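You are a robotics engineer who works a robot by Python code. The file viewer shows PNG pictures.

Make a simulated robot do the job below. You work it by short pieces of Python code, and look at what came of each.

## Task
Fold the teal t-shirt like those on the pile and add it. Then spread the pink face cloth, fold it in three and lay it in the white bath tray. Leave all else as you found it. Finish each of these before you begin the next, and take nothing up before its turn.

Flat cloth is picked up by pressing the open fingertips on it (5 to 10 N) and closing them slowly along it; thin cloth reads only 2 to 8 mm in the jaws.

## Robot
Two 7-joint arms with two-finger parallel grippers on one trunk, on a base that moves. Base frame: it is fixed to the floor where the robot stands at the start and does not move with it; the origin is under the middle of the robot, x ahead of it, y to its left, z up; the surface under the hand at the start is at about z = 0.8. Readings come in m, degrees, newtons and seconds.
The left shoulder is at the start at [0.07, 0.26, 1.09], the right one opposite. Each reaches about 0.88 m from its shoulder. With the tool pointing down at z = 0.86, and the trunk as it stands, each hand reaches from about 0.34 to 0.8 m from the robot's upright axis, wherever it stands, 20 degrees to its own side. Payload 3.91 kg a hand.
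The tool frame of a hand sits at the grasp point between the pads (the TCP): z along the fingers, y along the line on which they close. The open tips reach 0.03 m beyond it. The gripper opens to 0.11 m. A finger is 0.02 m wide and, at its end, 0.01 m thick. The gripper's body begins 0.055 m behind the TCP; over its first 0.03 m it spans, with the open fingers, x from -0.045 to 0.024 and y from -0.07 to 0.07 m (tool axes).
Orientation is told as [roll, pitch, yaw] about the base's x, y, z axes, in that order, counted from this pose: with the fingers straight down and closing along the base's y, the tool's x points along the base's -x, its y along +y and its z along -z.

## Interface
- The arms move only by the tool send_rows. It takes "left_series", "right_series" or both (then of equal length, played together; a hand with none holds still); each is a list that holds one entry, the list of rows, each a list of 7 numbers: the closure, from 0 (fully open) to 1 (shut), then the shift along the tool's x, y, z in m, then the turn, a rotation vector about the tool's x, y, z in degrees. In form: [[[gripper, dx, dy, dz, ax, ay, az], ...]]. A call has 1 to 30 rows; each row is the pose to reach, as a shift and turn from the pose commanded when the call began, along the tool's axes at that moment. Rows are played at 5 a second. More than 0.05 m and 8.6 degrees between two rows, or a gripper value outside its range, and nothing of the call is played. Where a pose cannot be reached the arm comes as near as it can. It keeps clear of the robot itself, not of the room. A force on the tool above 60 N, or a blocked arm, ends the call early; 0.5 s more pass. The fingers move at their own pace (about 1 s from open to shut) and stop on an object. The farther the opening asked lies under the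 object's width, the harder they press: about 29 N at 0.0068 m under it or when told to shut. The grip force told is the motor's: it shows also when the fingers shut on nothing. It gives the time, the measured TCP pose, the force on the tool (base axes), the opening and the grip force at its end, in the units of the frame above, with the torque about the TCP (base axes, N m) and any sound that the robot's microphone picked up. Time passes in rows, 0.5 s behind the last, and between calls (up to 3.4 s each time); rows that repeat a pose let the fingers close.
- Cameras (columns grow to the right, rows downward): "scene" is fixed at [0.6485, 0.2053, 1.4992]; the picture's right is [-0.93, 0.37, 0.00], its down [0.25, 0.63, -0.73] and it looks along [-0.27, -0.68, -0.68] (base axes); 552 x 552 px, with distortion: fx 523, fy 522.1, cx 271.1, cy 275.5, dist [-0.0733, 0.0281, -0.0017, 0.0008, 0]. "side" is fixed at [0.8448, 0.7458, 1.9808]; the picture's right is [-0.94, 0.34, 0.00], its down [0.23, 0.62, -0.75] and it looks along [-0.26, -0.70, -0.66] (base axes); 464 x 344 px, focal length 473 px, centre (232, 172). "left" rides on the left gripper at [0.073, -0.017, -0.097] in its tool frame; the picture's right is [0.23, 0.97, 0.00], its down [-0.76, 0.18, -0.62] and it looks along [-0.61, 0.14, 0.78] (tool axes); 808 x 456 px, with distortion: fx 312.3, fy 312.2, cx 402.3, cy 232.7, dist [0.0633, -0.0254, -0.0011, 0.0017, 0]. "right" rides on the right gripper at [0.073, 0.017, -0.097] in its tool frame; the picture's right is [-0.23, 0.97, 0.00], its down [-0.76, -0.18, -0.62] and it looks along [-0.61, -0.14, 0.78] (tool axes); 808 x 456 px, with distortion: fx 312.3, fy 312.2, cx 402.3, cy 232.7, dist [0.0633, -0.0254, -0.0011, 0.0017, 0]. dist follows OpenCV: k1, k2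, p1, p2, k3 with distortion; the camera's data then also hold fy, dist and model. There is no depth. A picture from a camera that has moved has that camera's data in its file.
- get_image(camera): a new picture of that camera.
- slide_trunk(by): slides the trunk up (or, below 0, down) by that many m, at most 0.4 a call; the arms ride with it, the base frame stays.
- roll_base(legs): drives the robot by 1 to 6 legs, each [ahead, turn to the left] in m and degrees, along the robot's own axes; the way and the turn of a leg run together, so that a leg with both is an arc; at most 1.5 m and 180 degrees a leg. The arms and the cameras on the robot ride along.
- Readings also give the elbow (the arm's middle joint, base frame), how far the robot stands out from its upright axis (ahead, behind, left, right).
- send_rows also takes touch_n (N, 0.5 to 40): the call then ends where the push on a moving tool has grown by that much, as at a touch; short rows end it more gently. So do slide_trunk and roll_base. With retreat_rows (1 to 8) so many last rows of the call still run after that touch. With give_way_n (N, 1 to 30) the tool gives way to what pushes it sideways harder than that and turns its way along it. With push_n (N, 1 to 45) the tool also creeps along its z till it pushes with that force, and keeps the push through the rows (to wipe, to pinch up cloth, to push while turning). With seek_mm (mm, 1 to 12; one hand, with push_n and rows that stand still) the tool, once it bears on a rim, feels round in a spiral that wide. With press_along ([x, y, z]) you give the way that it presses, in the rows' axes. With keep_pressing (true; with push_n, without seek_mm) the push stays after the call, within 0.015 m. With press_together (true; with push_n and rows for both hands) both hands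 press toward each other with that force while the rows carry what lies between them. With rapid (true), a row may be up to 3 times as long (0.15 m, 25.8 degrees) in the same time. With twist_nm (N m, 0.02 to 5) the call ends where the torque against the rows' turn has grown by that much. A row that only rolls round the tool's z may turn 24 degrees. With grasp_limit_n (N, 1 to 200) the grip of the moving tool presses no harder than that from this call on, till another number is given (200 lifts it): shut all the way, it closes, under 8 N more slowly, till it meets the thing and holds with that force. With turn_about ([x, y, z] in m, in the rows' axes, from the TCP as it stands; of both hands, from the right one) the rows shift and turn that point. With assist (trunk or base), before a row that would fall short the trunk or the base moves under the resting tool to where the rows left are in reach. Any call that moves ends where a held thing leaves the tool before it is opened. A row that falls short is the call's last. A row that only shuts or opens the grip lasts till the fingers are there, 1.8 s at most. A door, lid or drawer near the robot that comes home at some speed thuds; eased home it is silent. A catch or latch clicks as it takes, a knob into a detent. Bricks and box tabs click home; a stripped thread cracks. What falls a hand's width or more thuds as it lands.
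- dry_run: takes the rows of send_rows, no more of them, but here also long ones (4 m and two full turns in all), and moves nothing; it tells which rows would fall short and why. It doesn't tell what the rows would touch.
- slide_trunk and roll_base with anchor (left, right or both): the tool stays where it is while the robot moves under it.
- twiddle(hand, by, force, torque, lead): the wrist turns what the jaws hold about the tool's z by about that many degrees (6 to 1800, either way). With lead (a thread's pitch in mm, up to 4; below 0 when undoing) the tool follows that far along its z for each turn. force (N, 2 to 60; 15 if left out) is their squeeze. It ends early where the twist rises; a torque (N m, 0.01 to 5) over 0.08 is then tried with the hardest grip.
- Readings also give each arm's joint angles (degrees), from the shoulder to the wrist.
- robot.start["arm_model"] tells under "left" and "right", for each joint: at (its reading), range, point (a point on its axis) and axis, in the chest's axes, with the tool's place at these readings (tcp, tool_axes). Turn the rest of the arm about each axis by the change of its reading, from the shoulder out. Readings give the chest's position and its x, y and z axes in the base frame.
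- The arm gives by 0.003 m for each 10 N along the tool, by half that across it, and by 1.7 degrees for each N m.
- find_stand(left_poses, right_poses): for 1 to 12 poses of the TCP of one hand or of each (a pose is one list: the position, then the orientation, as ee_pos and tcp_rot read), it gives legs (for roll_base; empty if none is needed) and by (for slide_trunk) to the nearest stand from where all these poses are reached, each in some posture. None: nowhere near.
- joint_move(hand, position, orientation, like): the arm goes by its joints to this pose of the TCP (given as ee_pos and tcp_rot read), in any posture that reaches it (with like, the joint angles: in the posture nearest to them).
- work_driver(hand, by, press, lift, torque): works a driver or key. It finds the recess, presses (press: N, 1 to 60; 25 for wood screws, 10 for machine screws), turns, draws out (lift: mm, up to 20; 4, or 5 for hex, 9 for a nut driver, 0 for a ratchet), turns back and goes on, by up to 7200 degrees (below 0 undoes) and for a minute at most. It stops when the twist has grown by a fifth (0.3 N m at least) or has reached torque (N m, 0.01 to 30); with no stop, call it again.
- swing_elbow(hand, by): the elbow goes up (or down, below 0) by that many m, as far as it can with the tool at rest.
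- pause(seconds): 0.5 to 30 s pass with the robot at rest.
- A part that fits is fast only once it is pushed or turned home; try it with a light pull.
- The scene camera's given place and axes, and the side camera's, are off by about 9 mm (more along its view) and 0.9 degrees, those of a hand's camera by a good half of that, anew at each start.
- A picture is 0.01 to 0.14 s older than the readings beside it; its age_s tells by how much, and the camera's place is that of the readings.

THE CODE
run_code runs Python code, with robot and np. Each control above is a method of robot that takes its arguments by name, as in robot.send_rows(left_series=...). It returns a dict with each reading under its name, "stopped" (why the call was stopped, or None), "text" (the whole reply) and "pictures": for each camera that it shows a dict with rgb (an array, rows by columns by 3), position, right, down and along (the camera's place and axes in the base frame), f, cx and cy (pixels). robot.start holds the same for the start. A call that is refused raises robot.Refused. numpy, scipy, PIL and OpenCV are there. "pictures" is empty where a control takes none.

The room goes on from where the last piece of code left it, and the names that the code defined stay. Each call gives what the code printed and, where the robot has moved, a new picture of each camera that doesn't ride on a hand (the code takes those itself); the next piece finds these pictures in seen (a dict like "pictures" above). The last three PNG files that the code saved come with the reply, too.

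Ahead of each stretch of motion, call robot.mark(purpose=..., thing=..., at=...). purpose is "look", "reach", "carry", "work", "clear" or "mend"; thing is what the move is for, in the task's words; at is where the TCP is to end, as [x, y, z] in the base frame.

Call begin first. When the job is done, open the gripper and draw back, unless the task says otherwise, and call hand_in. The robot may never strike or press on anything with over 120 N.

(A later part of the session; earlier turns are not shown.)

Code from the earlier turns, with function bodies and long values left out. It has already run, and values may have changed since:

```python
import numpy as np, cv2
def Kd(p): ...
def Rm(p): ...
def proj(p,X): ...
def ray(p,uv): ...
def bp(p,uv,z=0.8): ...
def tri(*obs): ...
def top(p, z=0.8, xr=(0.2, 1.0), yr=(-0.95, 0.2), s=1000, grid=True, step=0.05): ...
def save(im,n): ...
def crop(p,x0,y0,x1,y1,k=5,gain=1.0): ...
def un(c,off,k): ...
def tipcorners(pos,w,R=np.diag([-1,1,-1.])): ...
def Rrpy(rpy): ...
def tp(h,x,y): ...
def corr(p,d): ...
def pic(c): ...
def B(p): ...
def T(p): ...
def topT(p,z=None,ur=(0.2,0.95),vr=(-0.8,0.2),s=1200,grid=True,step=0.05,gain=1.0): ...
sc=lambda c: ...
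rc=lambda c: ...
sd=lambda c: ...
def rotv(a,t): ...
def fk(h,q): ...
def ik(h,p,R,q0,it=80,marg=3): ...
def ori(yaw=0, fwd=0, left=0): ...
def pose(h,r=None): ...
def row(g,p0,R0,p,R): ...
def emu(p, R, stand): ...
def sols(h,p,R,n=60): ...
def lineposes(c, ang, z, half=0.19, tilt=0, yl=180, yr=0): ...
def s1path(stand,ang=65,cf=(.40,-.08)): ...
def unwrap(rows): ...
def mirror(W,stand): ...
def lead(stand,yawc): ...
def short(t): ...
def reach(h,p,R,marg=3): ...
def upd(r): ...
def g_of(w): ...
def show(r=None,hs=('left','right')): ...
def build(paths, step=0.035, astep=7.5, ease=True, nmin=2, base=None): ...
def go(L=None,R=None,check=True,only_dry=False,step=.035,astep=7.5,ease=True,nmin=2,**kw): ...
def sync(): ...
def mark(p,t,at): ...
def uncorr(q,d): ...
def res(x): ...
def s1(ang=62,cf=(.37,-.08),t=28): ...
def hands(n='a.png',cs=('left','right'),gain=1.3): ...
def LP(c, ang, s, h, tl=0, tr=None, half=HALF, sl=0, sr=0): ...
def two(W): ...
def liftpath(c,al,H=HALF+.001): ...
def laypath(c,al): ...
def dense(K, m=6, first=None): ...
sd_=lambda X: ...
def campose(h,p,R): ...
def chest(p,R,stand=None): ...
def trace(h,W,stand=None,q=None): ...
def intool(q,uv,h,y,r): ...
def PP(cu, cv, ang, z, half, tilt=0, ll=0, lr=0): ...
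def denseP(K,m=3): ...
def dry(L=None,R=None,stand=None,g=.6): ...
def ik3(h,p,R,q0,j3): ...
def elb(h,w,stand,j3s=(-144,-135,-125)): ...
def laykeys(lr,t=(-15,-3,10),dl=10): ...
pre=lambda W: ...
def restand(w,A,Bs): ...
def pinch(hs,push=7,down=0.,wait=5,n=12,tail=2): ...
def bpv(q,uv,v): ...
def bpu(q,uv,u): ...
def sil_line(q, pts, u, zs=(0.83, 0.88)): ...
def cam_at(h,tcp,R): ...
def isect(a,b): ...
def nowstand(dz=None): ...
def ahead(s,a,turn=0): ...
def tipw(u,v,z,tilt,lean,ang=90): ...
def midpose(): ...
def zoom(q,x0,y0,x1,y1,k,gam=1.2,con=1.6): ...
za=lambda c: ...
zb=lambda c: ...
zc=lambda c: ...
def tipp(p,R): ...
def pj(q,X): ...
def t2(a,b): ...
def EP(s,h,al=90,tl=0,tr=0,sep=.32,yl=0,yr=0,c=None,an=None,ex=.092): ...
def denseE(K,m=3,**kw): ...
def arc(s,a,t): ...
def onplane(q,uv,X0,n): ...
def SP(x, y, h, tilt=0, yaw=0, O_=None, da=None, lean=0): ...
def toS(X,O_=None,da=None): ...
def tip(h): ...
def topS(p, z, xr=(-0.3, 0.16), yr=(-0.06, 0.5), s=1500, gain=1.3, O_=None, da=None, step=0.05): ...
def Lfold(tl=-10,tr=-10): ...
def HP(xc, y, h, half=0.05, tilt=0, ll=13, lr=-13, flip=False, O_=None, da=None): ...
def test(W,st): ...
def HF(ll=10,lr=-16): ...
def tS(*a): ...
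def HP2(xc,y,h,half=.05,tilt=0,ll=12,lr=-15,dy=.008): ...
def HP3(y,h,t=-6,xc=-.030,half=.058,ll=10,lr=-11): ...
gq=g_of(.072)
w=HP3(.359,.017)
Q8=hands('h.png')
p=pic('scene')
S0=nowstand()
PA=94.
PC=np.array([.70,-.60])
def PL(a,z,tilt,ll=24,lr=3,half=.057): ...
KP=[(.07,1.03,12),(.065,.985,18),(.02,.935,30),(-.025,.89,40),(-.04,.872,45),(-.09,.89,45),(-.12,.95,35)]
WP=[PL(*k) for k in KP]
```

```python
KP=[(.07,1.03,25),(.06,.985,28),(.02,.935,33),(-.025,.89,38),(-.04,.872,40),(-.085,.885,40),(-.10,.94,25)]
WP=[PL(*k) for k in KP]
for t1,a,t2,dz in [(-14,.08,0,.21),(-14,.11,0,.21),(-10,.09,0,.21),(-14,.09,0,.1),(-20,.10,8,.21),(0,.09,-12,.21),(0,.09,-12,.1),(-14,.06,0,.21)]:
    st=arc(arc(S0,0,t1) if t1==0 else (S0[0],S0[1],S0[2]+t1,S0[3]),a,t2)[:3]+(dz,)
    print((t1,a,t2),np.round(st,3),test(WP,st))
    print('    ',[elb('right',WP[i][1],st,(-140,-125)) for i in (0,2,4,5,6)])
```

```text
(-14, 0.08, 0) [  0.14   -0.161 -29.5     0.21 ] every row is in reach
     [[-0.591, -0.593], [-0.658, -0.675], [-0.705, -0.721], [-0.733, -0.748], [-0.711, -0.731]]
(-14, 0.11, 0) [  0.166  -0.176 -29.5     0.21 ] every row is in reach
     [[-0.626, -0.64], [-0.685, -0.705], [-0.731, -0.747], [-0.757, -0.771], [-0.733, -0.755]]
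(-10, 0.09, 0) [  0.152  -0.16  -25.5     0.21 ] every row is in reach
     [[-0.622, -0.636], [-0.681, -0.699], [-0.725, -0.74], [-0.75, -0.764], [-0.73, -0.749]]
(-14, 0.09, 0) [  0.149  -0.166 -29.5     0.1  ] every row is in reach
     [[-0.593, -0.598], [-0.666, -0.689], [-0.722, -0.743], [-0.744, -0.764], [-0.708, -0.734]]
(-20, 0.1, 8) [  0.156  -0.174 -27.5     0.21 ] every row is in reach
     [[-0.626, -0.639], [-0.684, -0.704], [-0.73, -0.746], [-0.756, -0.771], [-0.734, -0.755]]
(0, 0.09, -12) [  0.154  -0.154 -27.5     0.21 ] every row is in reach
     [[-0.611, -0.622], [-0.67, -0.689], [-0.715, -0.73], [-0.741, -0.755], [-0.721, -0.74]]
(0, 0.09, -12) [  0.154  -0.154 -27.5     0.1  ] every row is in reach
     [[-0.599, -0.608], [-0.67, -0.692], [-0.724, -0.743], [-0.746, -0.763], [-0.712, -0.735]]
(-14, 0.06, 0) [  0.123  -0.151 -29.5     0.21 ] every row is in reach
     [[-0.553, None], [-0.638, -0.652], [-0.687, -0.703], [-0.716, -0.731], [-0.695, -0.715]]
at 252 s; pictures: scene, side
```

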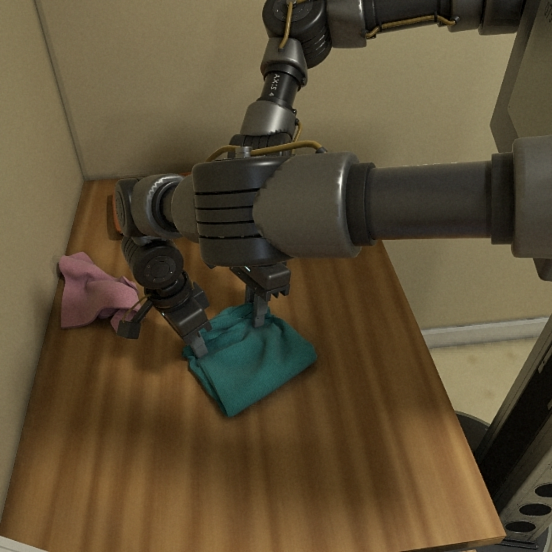

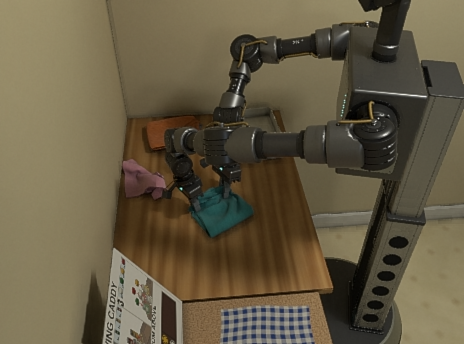

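```python
for lr in (3,10):
  KP=[(.045,1.02,35,lr+21,lr),(.035,.98,35,lr+21,lr),(0,.925,35,lr+21,lr),(-.04,.872,33,lr+21,lr),(-.07,.885,25,lr+21,lr),(-.08,.94,15,lr+21,lr)]
  WP=[PL(*k) for k in KP]
  for t1,a,t2,dz in [(-14,0,0,.21),(-10,0,0,.21),(-18,0,0,.21),(-14,.02,0,.21),(-14,0,0,.1),(-18,0.03,0,.1)]:
    st=arc((S0[0],S0[1],S0[2]+t1,S0[3]),a,t2)[:3]+(dz,)
    print(lr,(t1,a,t2),np.round(st,3),test(WP,st))
    print('    ',[elb('right',WP[i][1],st,(-140,-125)) for i in (0,2,3,4,5)])
```

```text
3 (-14, 0, 0) [  0.07   -0.122 -29.5     0.21 ] every row is in reach
     [[-0.541, None], [-0.588, -0.592], [-0.607, -0.615], [-0.612, -0.62], [-0.589, -0.592]]
3 (-10, 0, 0) [  0.07   -0.122 -25.5     0.21 ] every row is in reach
     [[-0.578, -0.58], [-0.61, -0.62], [-0.627, -0.638], [-0.63, -0.642], [-0.61, -0.619]]
3 (-18, 0, 0) [  0.07   -0.122 -33.5     0.21 ] right hand would fall short: row 1, 2 (row 1: joint 3 at its end ; short by 0.025 m and 5.0 degrees; another posture of the arm reaches the last pose; )
     [[None, None], [-0.553, -0.527], [-0.581, -0.583], [-0.589, -0.591], [-0.56, None]]
3 (-14, 0.02, 0) [  0.088  -0.131 -29.5     0.21 ] every row is in reach
     [[-0.582, -0.585], [-0.615, -0.625], [-0.631, -0.643], [-0.634, -0.647], [-0.613, -0.624]]
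3 (-14, 0, 0) [  0.07   -0.122 -29.5     0.1  ] every row is in reach
     [[-0.546, None], [-0.602, -0.613], [-0.626, -0.64], [-0.623, -0.637], [-0.59, -0.597]]
3 (-18, 0.03, 0) [  0.096  -0.138 -33.5     0.1  ] every row is in reach
     [[-0.569, -0.565], [-0.615, -0.629], [-0.638, -0.655], [-0.635, -0.652], [-0.604, -0.615]]
10 (-14, 0, 0) [  0.07   -0.122 -29.5     0.21 ] every row is in reach
     [[-0.542, -0.536], [-0.581, -0.59], [-0.6, -0.611], [-0.603, -0.616], [-0.582, -0.591]]
10 (-10, 0, 0) [  0.07   -0.122 -25.5     0.21 ] every row is in reach
     [[-0.571, -0.578], [-0.602, -0.615], [-0.619, -0.633], [-0.621, -0.636], [-0.601, -0.614]]
10 (-18, 0, 0) [  0.07   -0.122 -33.5     0.21 ] right hand would fall short: row 1, 2 (row 1: joint 3 at its end ; short by 0.012 m and 2.0 degrees; another posture of the arm reaches the last pose; )
     [[None, None], [-0.553, -0.554], [-0.577, -0.584], [-0.583, -0.591], [-0.557, -0.556]]
10 (-14, 0.02, 0) [  0.088  -0.131 -29.5     0.21 ] every row is in reach
     [[-0.574, -0.582], [-0.605, -0.62], [-0.622, -0.637], [-0.624, -0.64], [-0.604, -0.618]]
10 (-14, 0, 0) [  0.07   -0.122 -29.5     0.1  ] every row is in reach
     [[-0.542, -0.535], [-0.592, -0.607], [-0.616, -0.633], [-0.613, -0.63], [-0.581, -0.594]]
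10 (-18, 0.03, 0) [  0.096  -0.138 -33.5     0.1  ] every row is in reach
     [[-0.559, -0.564], [-0.604, -0.622], [-0.627, -0.647], [-0.623, -0.644], [-0.592, -0.609]]
at 252 s; pictures: scene, side
```

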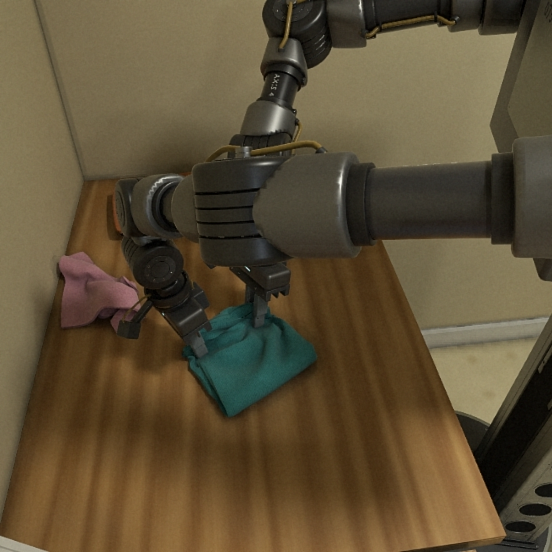

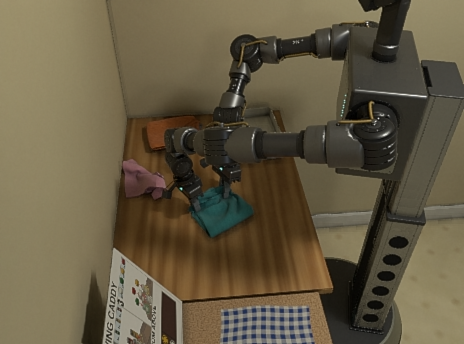

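```python
m=midpose();print(np.round(m,3))
K=[(m[0],m[1],m[2],m[3],m[4],-6,10,-11),(m[0]-.005,m[1]+.008,m[2]+1,.85,.057,-4,10,-11),(m[0]-.015,m[1]+.01,36,.94,.057,2,11,-10),(.575,-.235,50,1.03,.057,12,13,-8)]
W=denseP(K,m=2)
mark('carry','teal t-shirt (to the pile)',W[-1][0][0])
r=go(**two(W),step=.018,astep=5)
show()
Q8=hands('h.png')
p=pic('scene');s=pic('side');save(np.hstack([zoom(p,140,180,380,420,3,con=1.5),zoom(s,160,130,280,250,6,con=1.5)]),'a.png')
```

```text
[ 0.581 -0.214 28.282  0.809  0.055]
t 255.5 stopped: None base [0.0349, -0.1388, -30.6] chest z 1.2952
  left TCP [ 0.6113 -0.1816  1.055 ] tip [ 0.6116 -0.1908  1.0264] z [ 0.01 -0.31 -0.95] x [ 0.66  0.72 -0.22] F [-0.6 -1.8 -0.5] w 0.009 gf 23.8 q [95, 24, -95, 102, -68, 2, 53] elb [0.59 0.13 1.32]
  right TCP [ 0.5322 -0.2776  1.054 ] tip [ 0.5395 -0.2784  1.0249] z [ 0.24 -0.03 -0.97] x [0.62 0.78 0.13] F [-0.2  1.4 -2.1] w 0.01 gf 27.3 q [110, 2, -114, 110, -64, -2, -50] elb [ 0.42 -0.48  1.41]
at 257 s; pictures: scene, side, h.png, a.png
```

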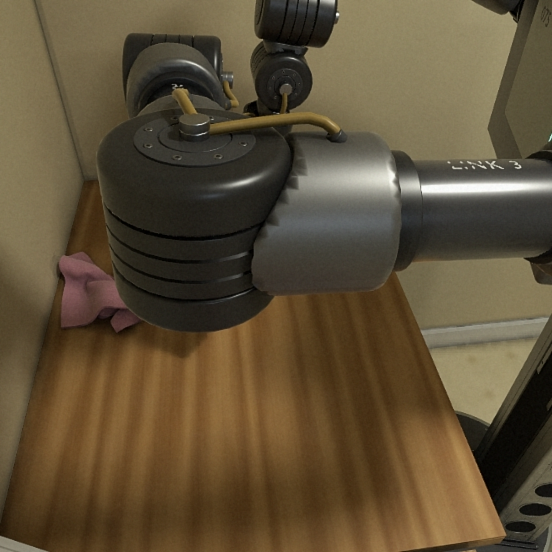

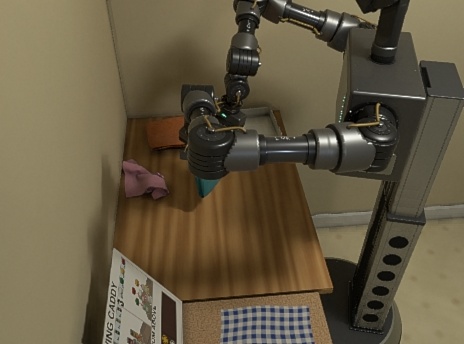

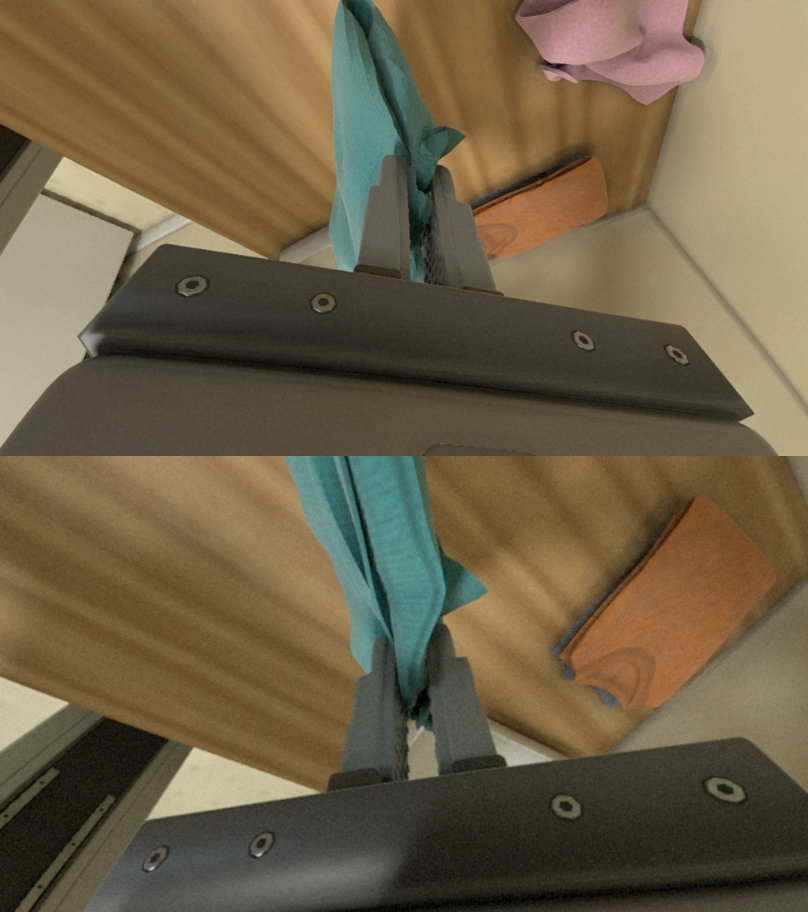

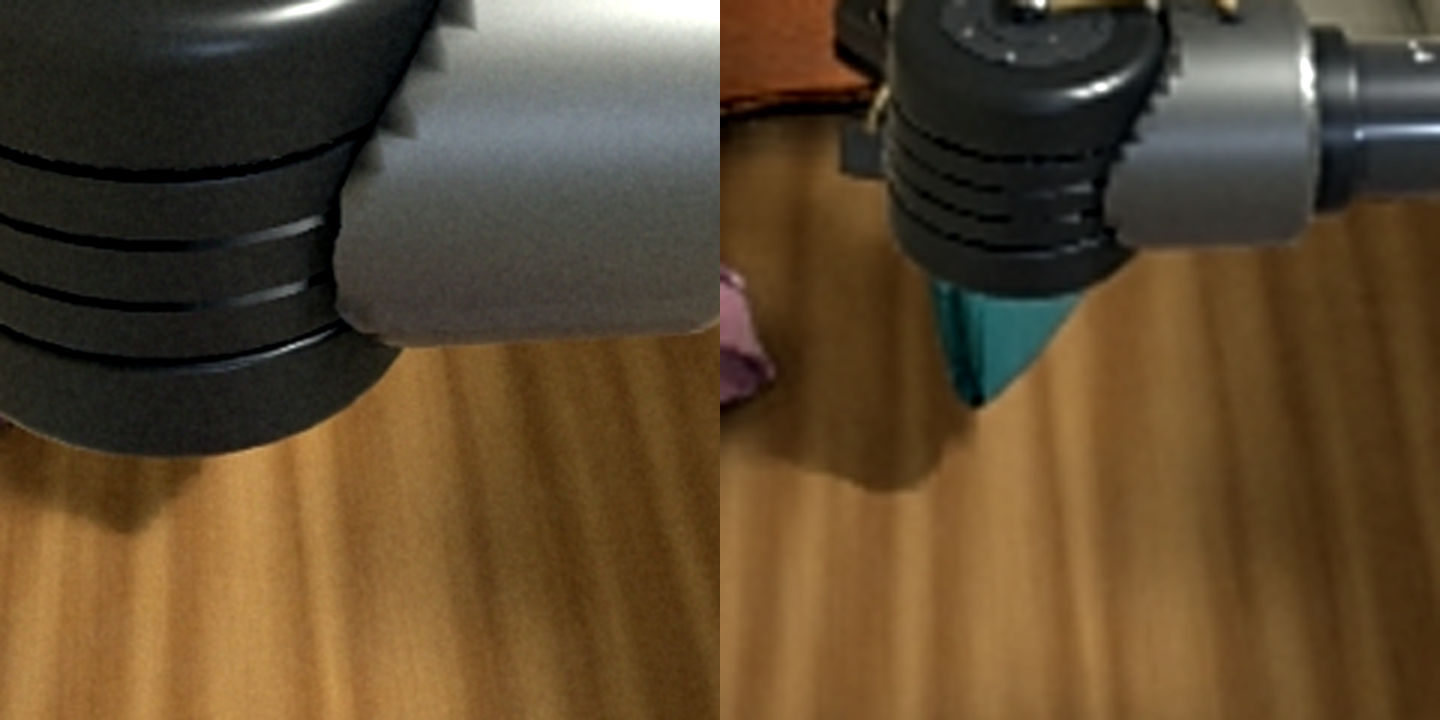

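```python
save(np.hstack([topT(Q8['right'],.836,(.52,.88),(-.76,-.42),2000),topT(Q8['left'],.836,(.52,.88),(-.76,-.42),2000)]),'b.png')
print(tS((Q8['left'],(352,0)),(s,(203,198))))
wend=PL(.04,1.02,35,25,4)
mark('carry','teal t-shirt (to the pile)',wend[0][0])
r=upd(robot.roll_base(legs=[[0,-12]]));sync();print(np.round(nowstand(),3))
m=midpose();print(np.round(m,3))
n_=np.array([np.sin(np.radians(PA)),-np.cos(np.radians(PA))]);c=PC+.04*n_
K=[(m[0],m[1],m[2],1.03,.057,12,13,-8),((m[0]+c[0])/2+.005,(m[1]+c[1])/2,68,1.04,.057,24,19,-2),(c[0],c[1],PA,1.02,.057,35,25,4)]
W=denseP(K,m=4)
print(test(W,None))
print([elb('right',w[1],nowstand(),(-140,-125,-115)) for w in W])
```

```text
(array([0.016, 0.327, 0.877]), array([0.0009, 0.0009]))
[  0.073  -0.121 -27.4     0.205]
[ 0.543 -0.334 38.82   1.025  0.057]
every row is in reach
[[-0.478, -0.531, -0.556], [-0.505, -0.551, -0.572], [-0.528, -0.568, -0.586], [-0.548, -0.582, -0.597], [-0.564, -0.592, -0.605], [-0.576, -0.598, -0.608], [-0.582, -0.596, -0.602], [-0.575, -0.576, None]]
at 259 s; pictures: scene, side, b.png
```

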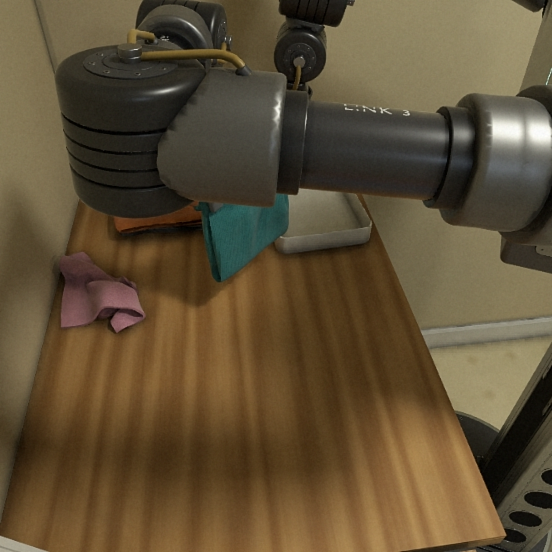

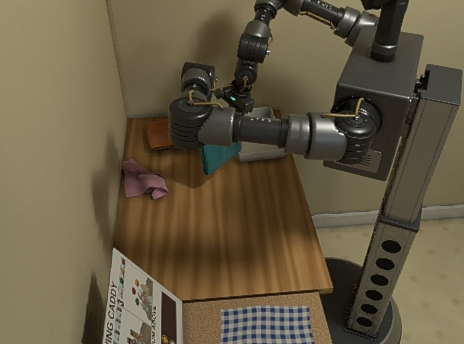

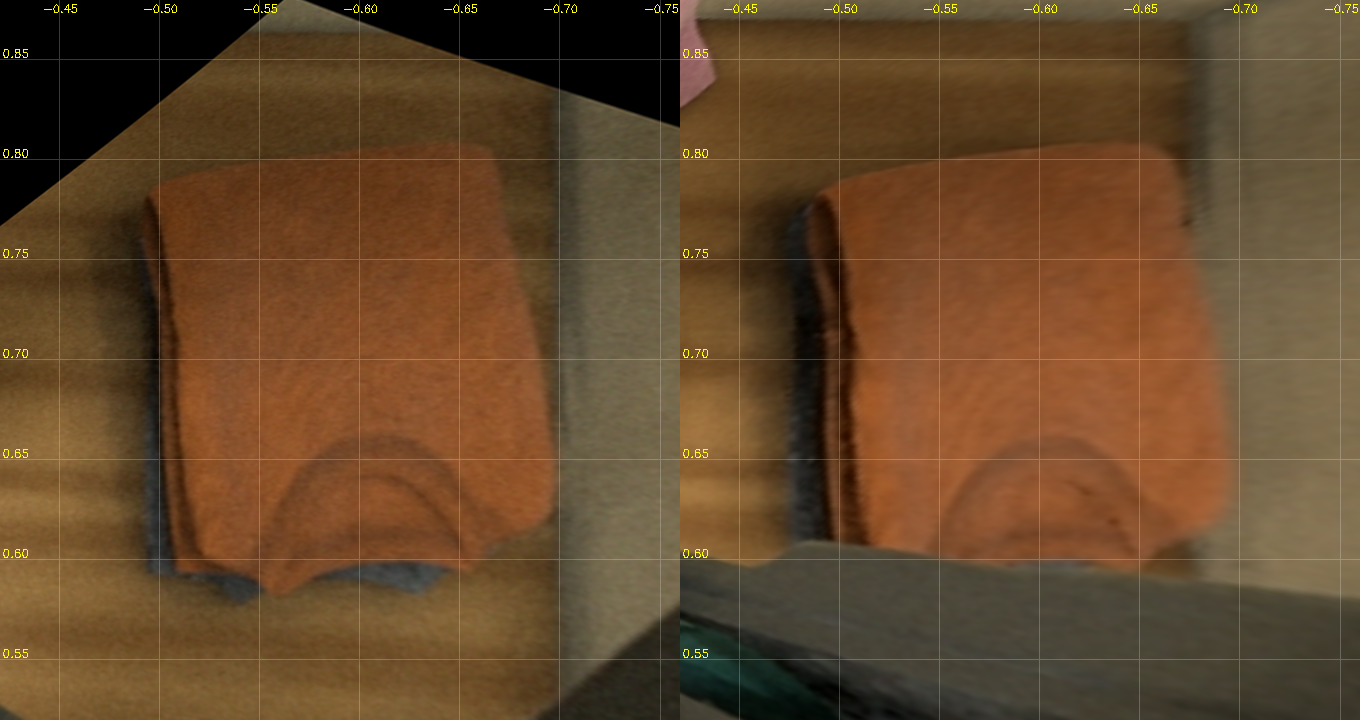

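```python
PA=95.;PC=np.array([.70,-.597])
n_=np.array([np.sin(np.radians(PA)),-np.cos(np.radians(PA))]);c=PC+.04*n_
K=[(m[0],m[1],m[2],1.025,.057,12,13,-8),((m[0]+c[0])/2+.005,(m[1]+c[1])/2,68,1.04,.057,24,19,-2),(c[0],c[1],PA,1.02,.057,35,25,4)]
W=denseP(K,m=4)
r=go(**two(W),step=.022,astep=5)
show()
Q8=hands('h.png')
p=pic('scene');s=pic('side');save(np.hstack([zoom(p,70,60,310,300,3,con=1.5),zoom(s,120,60,240,180,6,con=1.5)]),'a.png')
```

```text
t 263.8 stopped: None base [0.0413, -0.1379, -42.5] chest z 1.2958
  left TCP [ 0.7172 -0.5274  1.0418] tip [ 0.7338 -0.5387  1.0195] z [ 0.55 -0.38 -0.74] x [ 0.16  0.92 -0.35] F [ 0.5 -2.7 -1. ] w 0.0086 gf 23.1 q [87, -15, -100, 34, -51, -22, 70] elb [ 0.51 -0.2   1.27]
  right TCP [ 0.7268 -0.6507  1.0442] tip [ 0.7441 -0.6512  1.0197] z [ 0.57 -0.02 -0.82] x [-0.04  1.   -0.05] F [-1.4  2.3 -1. ] w 0.01 gf 26.4 q [96, 7, -134, 39, -27, 22, -153] elb [ 0.34 -0.58  1.31]
at 264 s; pictures: scene, side, h.png, a.png
```

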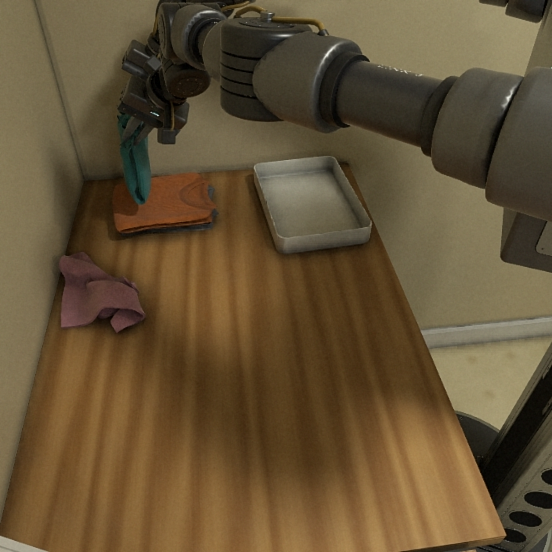

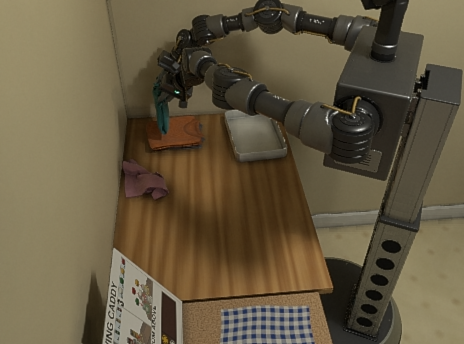

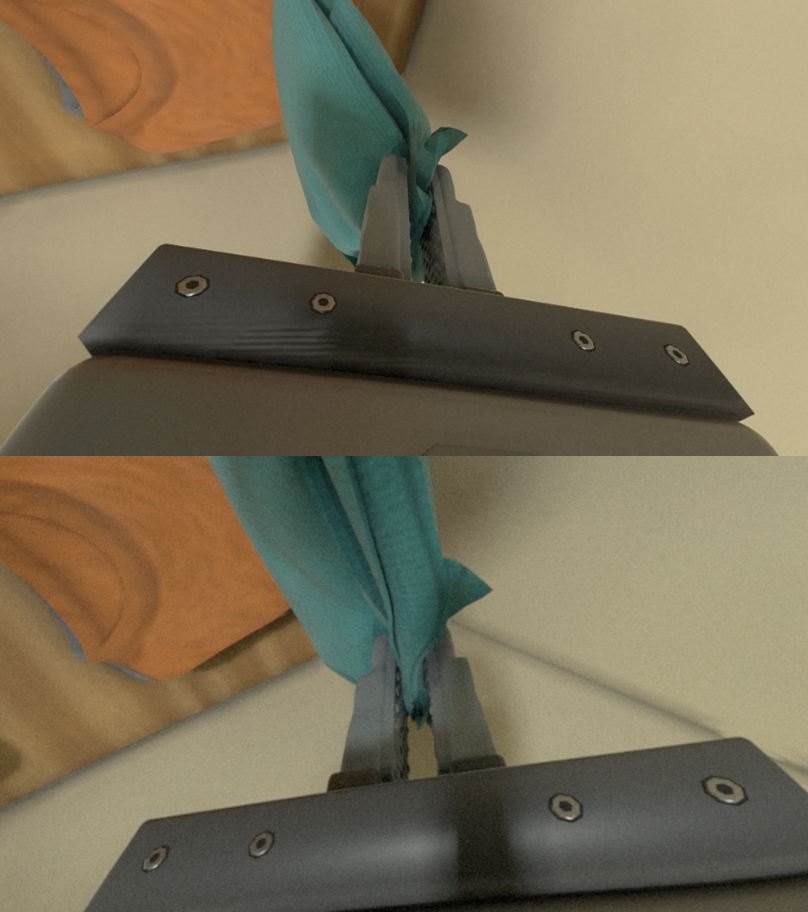

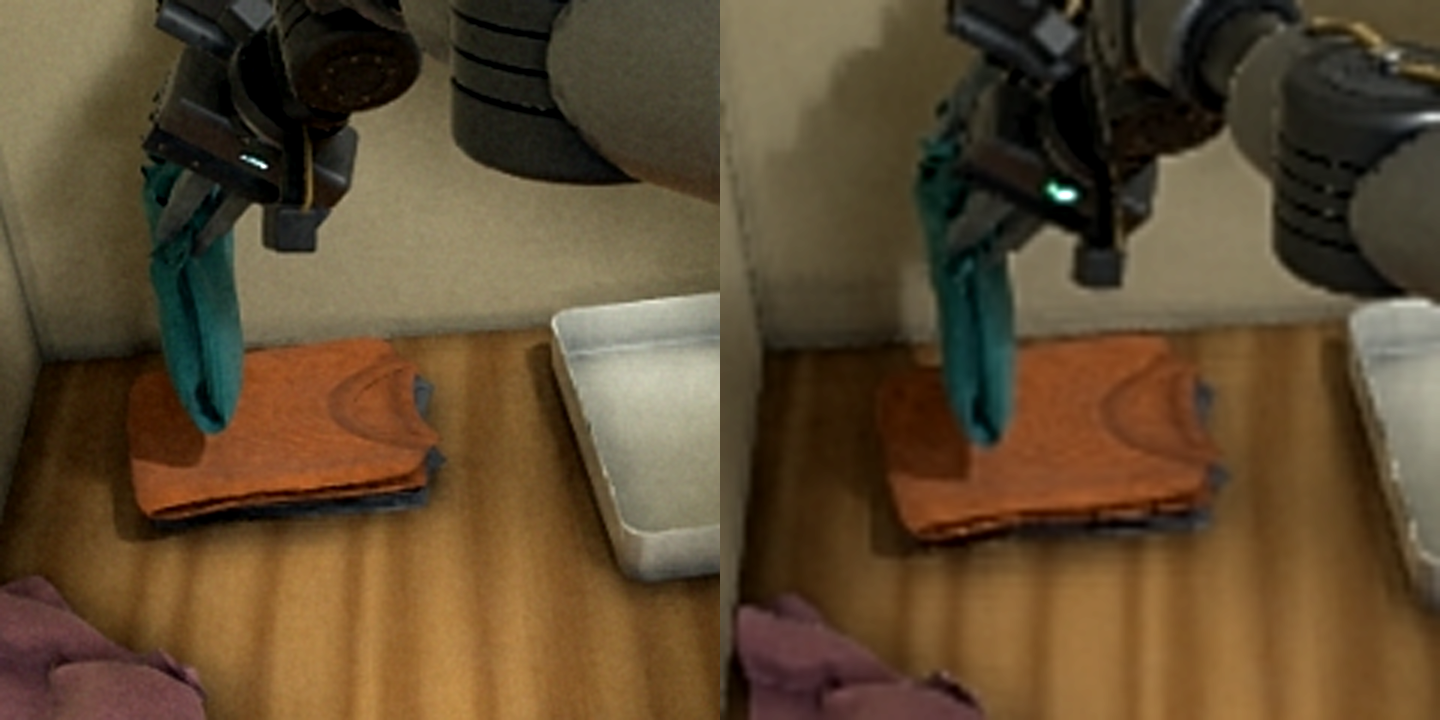

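```python
X,e_=tri((p,un((210,432),(70,60),3)),(s,un((985-720,447),(120,60),6)));print(T(X),e_)
X,e_=tri((Q8['left'],(310,218)),(Q8['right'],(325,212)));print(T(X),e_)
st=nowstand()
for t0 in (40,48,55):
    KP=[(.09,1.005,t0,25,4),(.092,.984,t0,25,4),(.055,.972,t0-3,25,4),(.015,.947,t0-6,25,4),(-.02,.912,40,25,4),(-.04,.874,38,25,4),(-.075,.885,30,25,4),(-.085,.94,18,25,4)]
    WP=[PL(*k) for k in KP]
    print(t0,test(WP,None));print('    ',[elb('right',w[1],st,(-140,-125)) for w in WP])
```

```text
[ 0.73894764 -0.53349709  0.87149967] [7.148160540308875e-06, 7.148160540358295e-06]
[ 0.72017989 -0.68346657  0.94953518] [0.0015643606566349934, 0.0015643606566350854]
40 right hand would fall short: row 1, 2 (row 1: joint 3 at its end ; short by 0.012 m and 1.0 degrees; another posture of the arm reaches the last pose; )
     [[None, None], [None, None], [-0.551, -0.533], [-0.589, -0.594], [-0.632, -0.645], [-0.634, -0.646], [-0.643, -0.656], [-0.618, -0.631]]
48 every row is in reach
     [[-0.557, -0.553], [-0.535, None], [-0.588, -0.595], [-0.614, -0.626], [-0.632, -0.645], [-0.634, -0.646], [-0.643, -0.656], [-0.618, -0.631]]
55 every row is in reach
     [[-0.581, -0.588], [-0.57, -0.573], [-0.606, -0.616], [-0.631, -0.644], [-0.632, -0.645], [-0.634, -0.646], [-0.643, -0.656], [-0.618, -0.631]]
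at 264 s; pictures: scene, side
```

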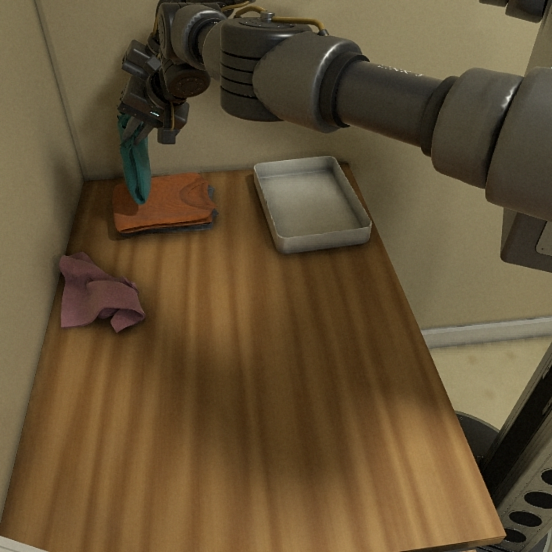

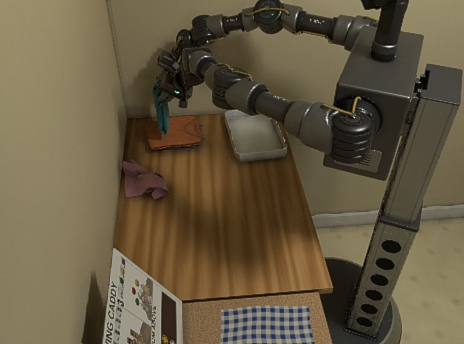

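```python
save(np.hstack([zoom(Q8['left'],260,120,440,300,4,con=1.8),zoom(Q8['right'],260,100,440,280,4,con=1.8)]),'a.png')
for a,b in [((352,262),(356,226)),((335,248),(340,220)),((311,218),(325,210))]:
    X,e_=tri((Q8['left'],a),(Q8['right'],b));print(T(X),e_)
for X in [(0.75,-0.71,0.872),(0.75,-0.69,0.872),(0.739,-0.533,0.8715)]: print(X,pj(Q8['left'],X),pj(Q8['right'],X),pj(p,X))
```

```text
[ 0.72309741 -0.65896138  1.00996318] [0.0038485561496904336, 0.0038485561496903304]
[ 0.71976433 -0.66489962  0.99172271] [0.001721336524036639, 0.0017213365240366133]
[ 0.72039015 -0.68127907  0.95094634] [0.0015195209936809824, 0.0015195209936809816]
(0.75, -0.71, 0.872) [308.39566374 162.56935911] [328.66218261 187.22074941] [139.97080539 159.28504493]
(0.75, -0.69, 0.872) [308.95351874 150.02652621] [321.15521739 167.14098729] [139.37565141 163.84209458]
(0.739, -0.533, 0.8715) [297.7163204  -32.61502151] [ 198.74442459 -100.37062987] [139.6260712  203.80575804]
at 264 s; pictures: a.png
```

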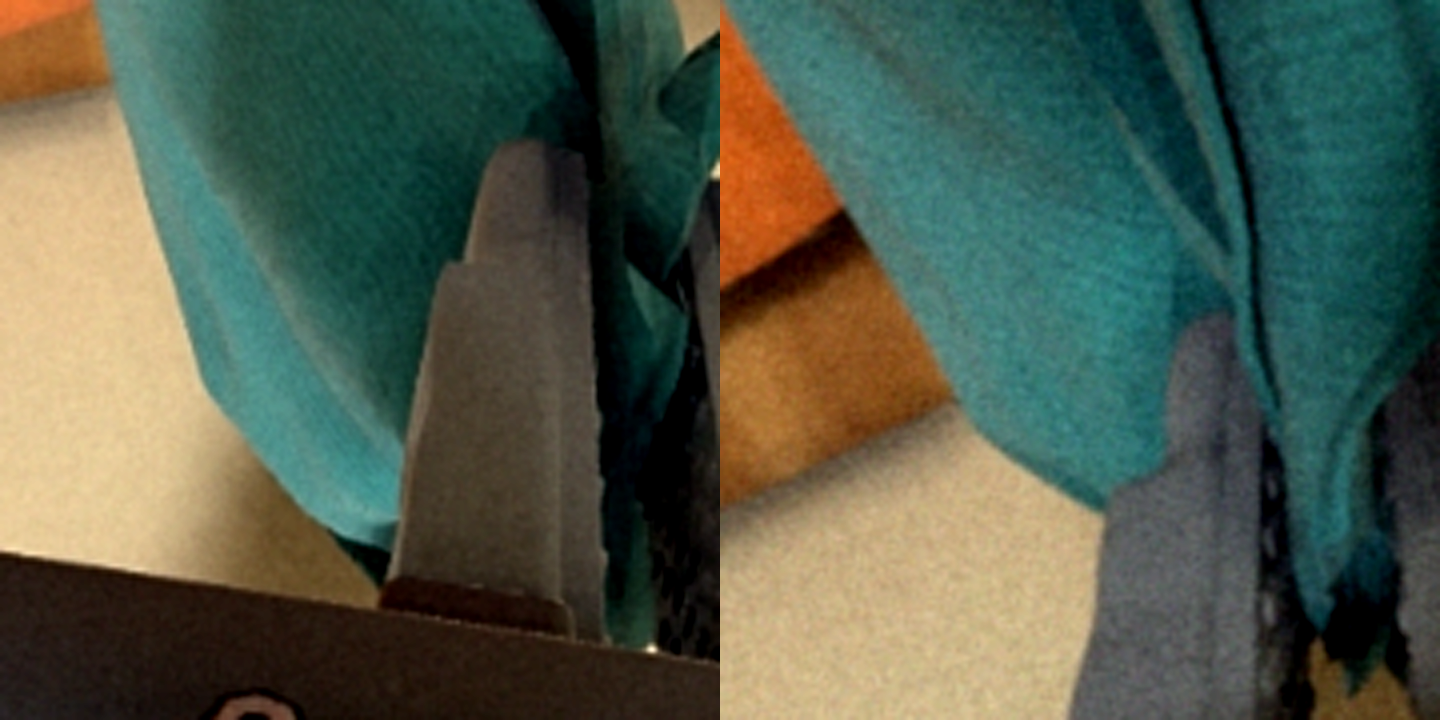

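```python
PA=99.;PC=np.array([.70,-.594])
KP=[(.075,1.012,44,24,3),(.092,.998,48,24,3),(.09,.982,48,24,3),(.055,.972,46,24,3),(.015,.947,43,24,3),(-.02,.912,40,24,3),(-.04,.876,38,24,3)]
WP=[PL(*k) for k in KP]
print(test(WP,None),[elb('right',w[1],st,(-140,-125)) for w in WP[-2:]])
mark('carry','teal t-shirt (onto the pile)',WP[-1][0][0])
r=go(**two(WP),step=.014,astep=4)
show()
Q8=hands('h.png')
p=pic('scene');s=pic('side');save(np.hstack([zoom(p,70,60,310,300,3,con=1.5),zoom(s,120,60,240,180,6,con=1.5)]),'a.png')
```

```text
every row is in reach [[-0.631, -0.642], [-0.634, -0.644]]
rows 21 DRY: right hand would fall short: row 7 (row 7: joint 3 at its end ; short by 0.007 m and 0.0 degrees; another posture of the arm reaches the last pose; )
t 263.8 stopped: None base [0.0413, -0.1379, -42.5] chest z 1.2958
  left TCP [ 0.7172 -0.5274  1.0418] tip [ 0.7338 -0.5387  1.0195] z [ 0.55 -0.38 -0.74] x [ 0.16  0.92 -0.35] F [ 0.5 -2.7 -1. ] w 0.0086 gf 23.1 q [87, -15, -100, 34, -51, -22, 70] elb [ 0.51 -0.2   1.27]
  right TCP [ 0.7268 -0.6507  1.0442] tip [ 0.7441 -0.6512  1.0197] z [ 0.57 -0.02 -0.82] x [-0.04  1.   -0.05] F [-1.4  2.3 -1. ] w 0.01 gf 26.4 q [96, 7, -134, 39, -27, 22, -153] elb [ 0.34 -0.58  1.31]
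at 264 s; pictures: scene, side, h.png, a.png
```

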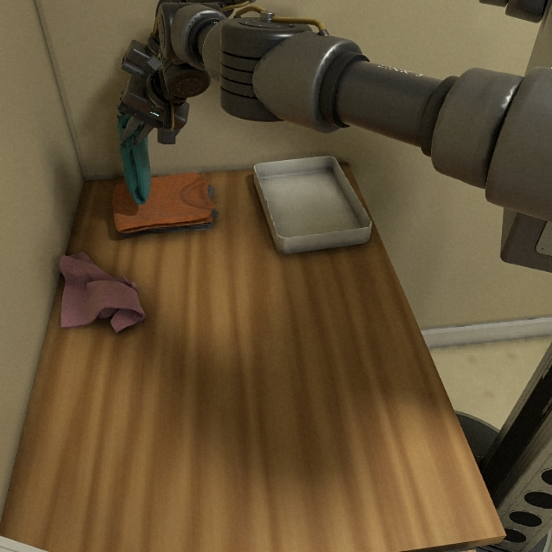

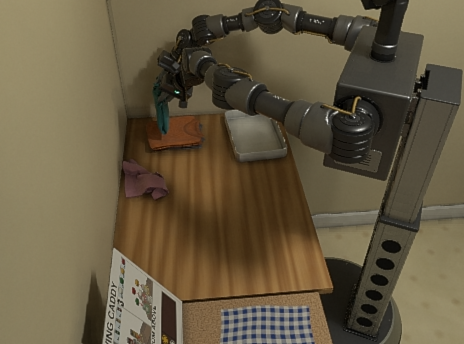

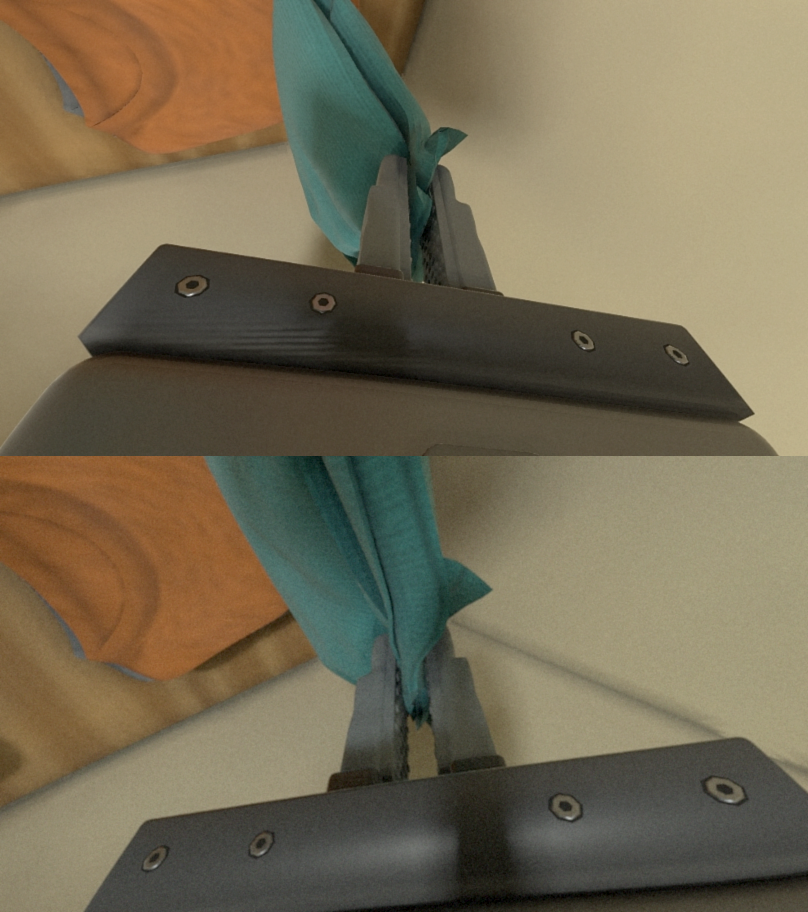

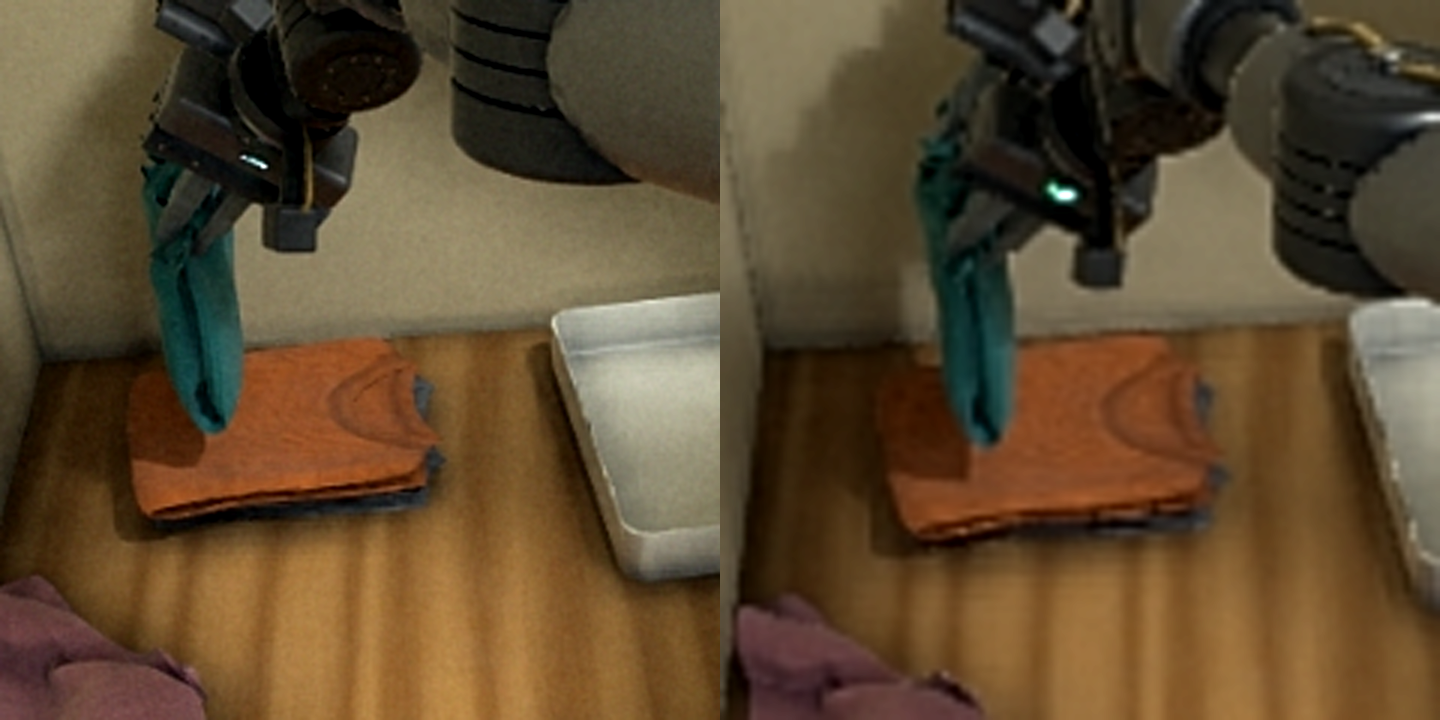

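```python
KP=[(.07,1.013,45,24,3),(.087,.999,52,24,3),(.085,.982,52,24,3),(.053,.971,48,24,3),(.015,.946,44,24,3),(-.02,.912,40,24,3),(-.04,.876,38,24,3)]
WP=[PL(*k) for k in KP]
r=go(**two(WP),step=.014,astep=4)
show()
Q8=hands('h.png')
p=pic('scene');s=pic('side');save(np.hstack([zoom(p,70,60,310,300,3,con=1.5),zoom(s,120,60,240,180,6,con=1.5)]),'a.png')
```

```text
t 268.9 stopped: None base [0.0413, -0.1379, -42.5] chest z 1.2949
  left TCP [ 0.632  -0.5358  0.8973] tip [ 0.6507 -0.5452  0.8758] z [ 0.62 -0.31 -0.72] x [ 0.11  0.94 -0.32] F [ 0.8 -2.7 -0.5] w 0.0086 gf 22.4 q [70, -22, -100, 31, -39, -41, 66] elb [ 0.46 -0.22  1.17]
  right TCP [ 0.6507 -0.6584  0.8993] tip [ 0.6692 -0.657   0.8757] z [ 0.62  0.05 -0.79] x [-0.13  0.99 -0.04] F [-1.3  2.5 -0.5] w 0.0098 gf 26.3 q [85, 19, -134, 55, -11, 7, -160] elb [ 0.29 -0.64  1.24]
at 269 s; pictures: scene, side, h.png, a.png
```

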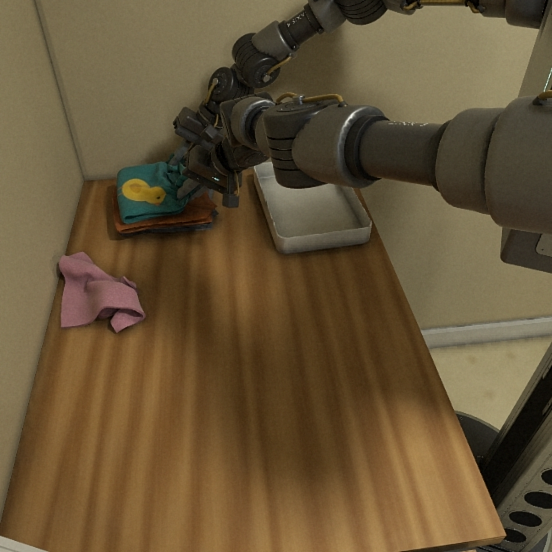

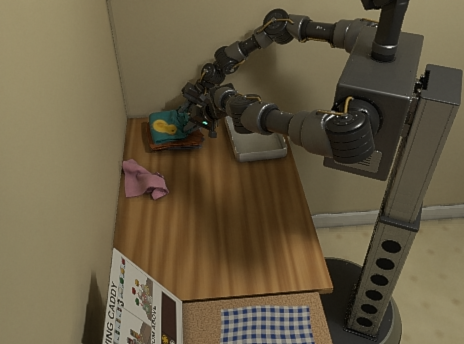

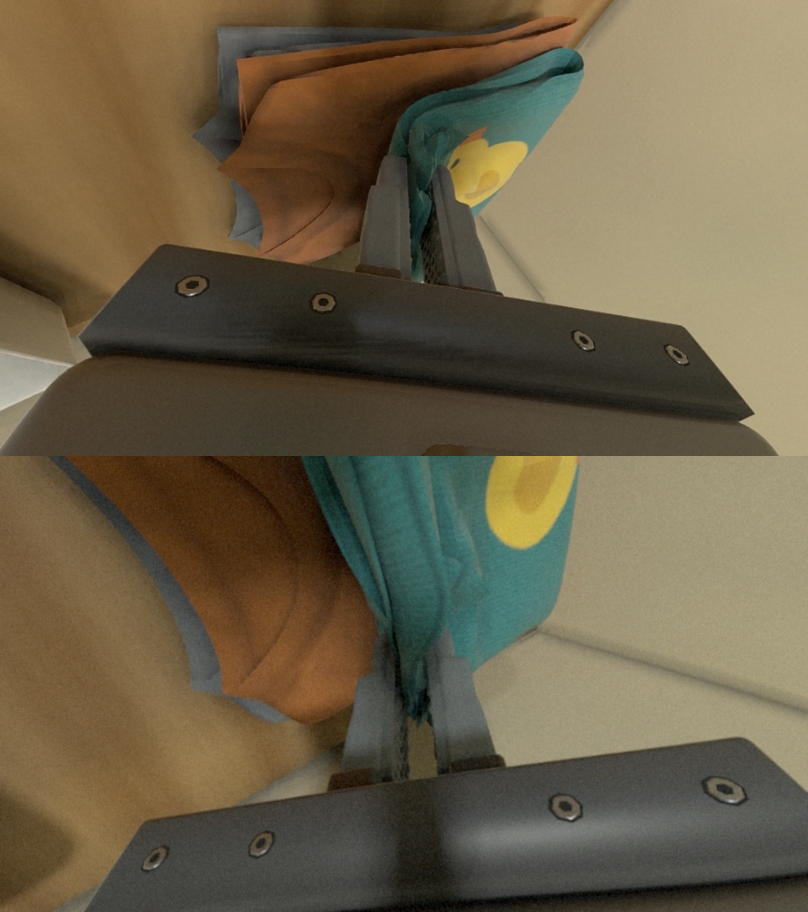

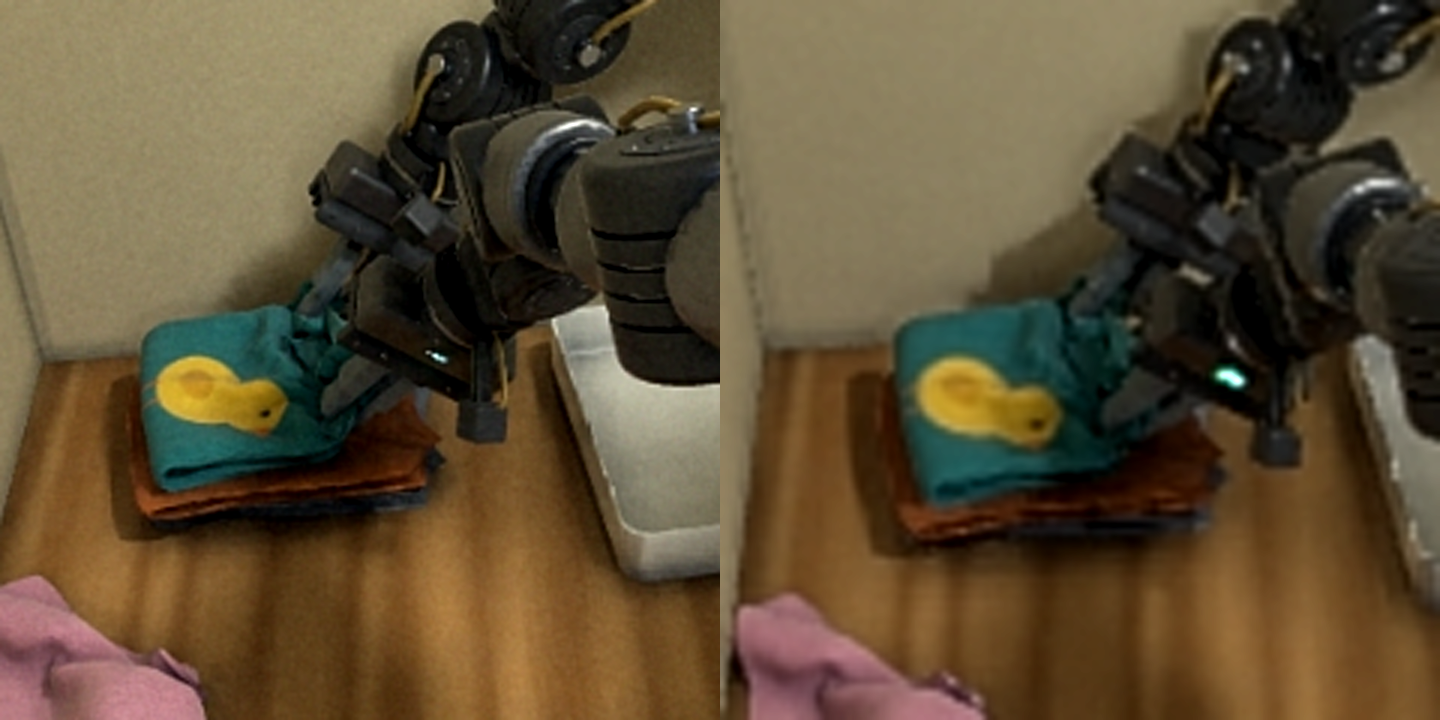

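```python
def t3(*a):
    X,e_=tri(*a);return T(X).round(3),np.round(e_,4)
print('teal far-left',t3((Q8['left'],(582,60)),(p,un((163,480),(70,60),3))))
print('orange far-left',t3((Q8['left'],(577,20)),(p,un((148,515),(70,60),3))))
print('orange near-left',t3((Q8['left'],(238,60)),(p,un((426,485),(70,60),3))))
print('gray near-left',t3((Q8['left'],(218,29)),(p,un((428,505),(70,60),3))))
print('teal far-right',t3((Q8['right'],(556,150)),(p,un((145,335),(70,60),3))),t3((Q8['left'],(481,210)),(p,un((145,335),(70,60),3))))
save(np.hstack([topT(p,.868,(.52,.88),(-.76,-.42),2000),topT(Q8['left'],.86,(.52,.88),(-.76,-.42),2000)]),'b.png')
save(np.hstack([zoom(Q8['left'],330,20,600,290,2.6,con=1.8),zoom(Q8['right'],300,0,600,270,2.6,con=1.8)]),'a.png')
```

```text
teal far-left (array([ 0.772, -0.506,  0.857]), array([0.0019, 0.0019]))
orange far-left (array([ 0.786, -0.498,  0.833]), array([0.0015, 0.0015]))
orange near-left (array([ 0.596, -0.524,  0.82 ]), array([0.0008, 0.0008]))
gray near-left (array([ 0.596, -0.526,  0.801]), array([0.0009, 0.0009]))
teal far-right (array([ 0.799, -0.68 ,  0.866]), array([0.0028, 0.0028])) (array([ 0.795, -0.656,  0.874]), array([0.0025, 0.0025]))
at 269 s; pictures: b.png, a.png
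```

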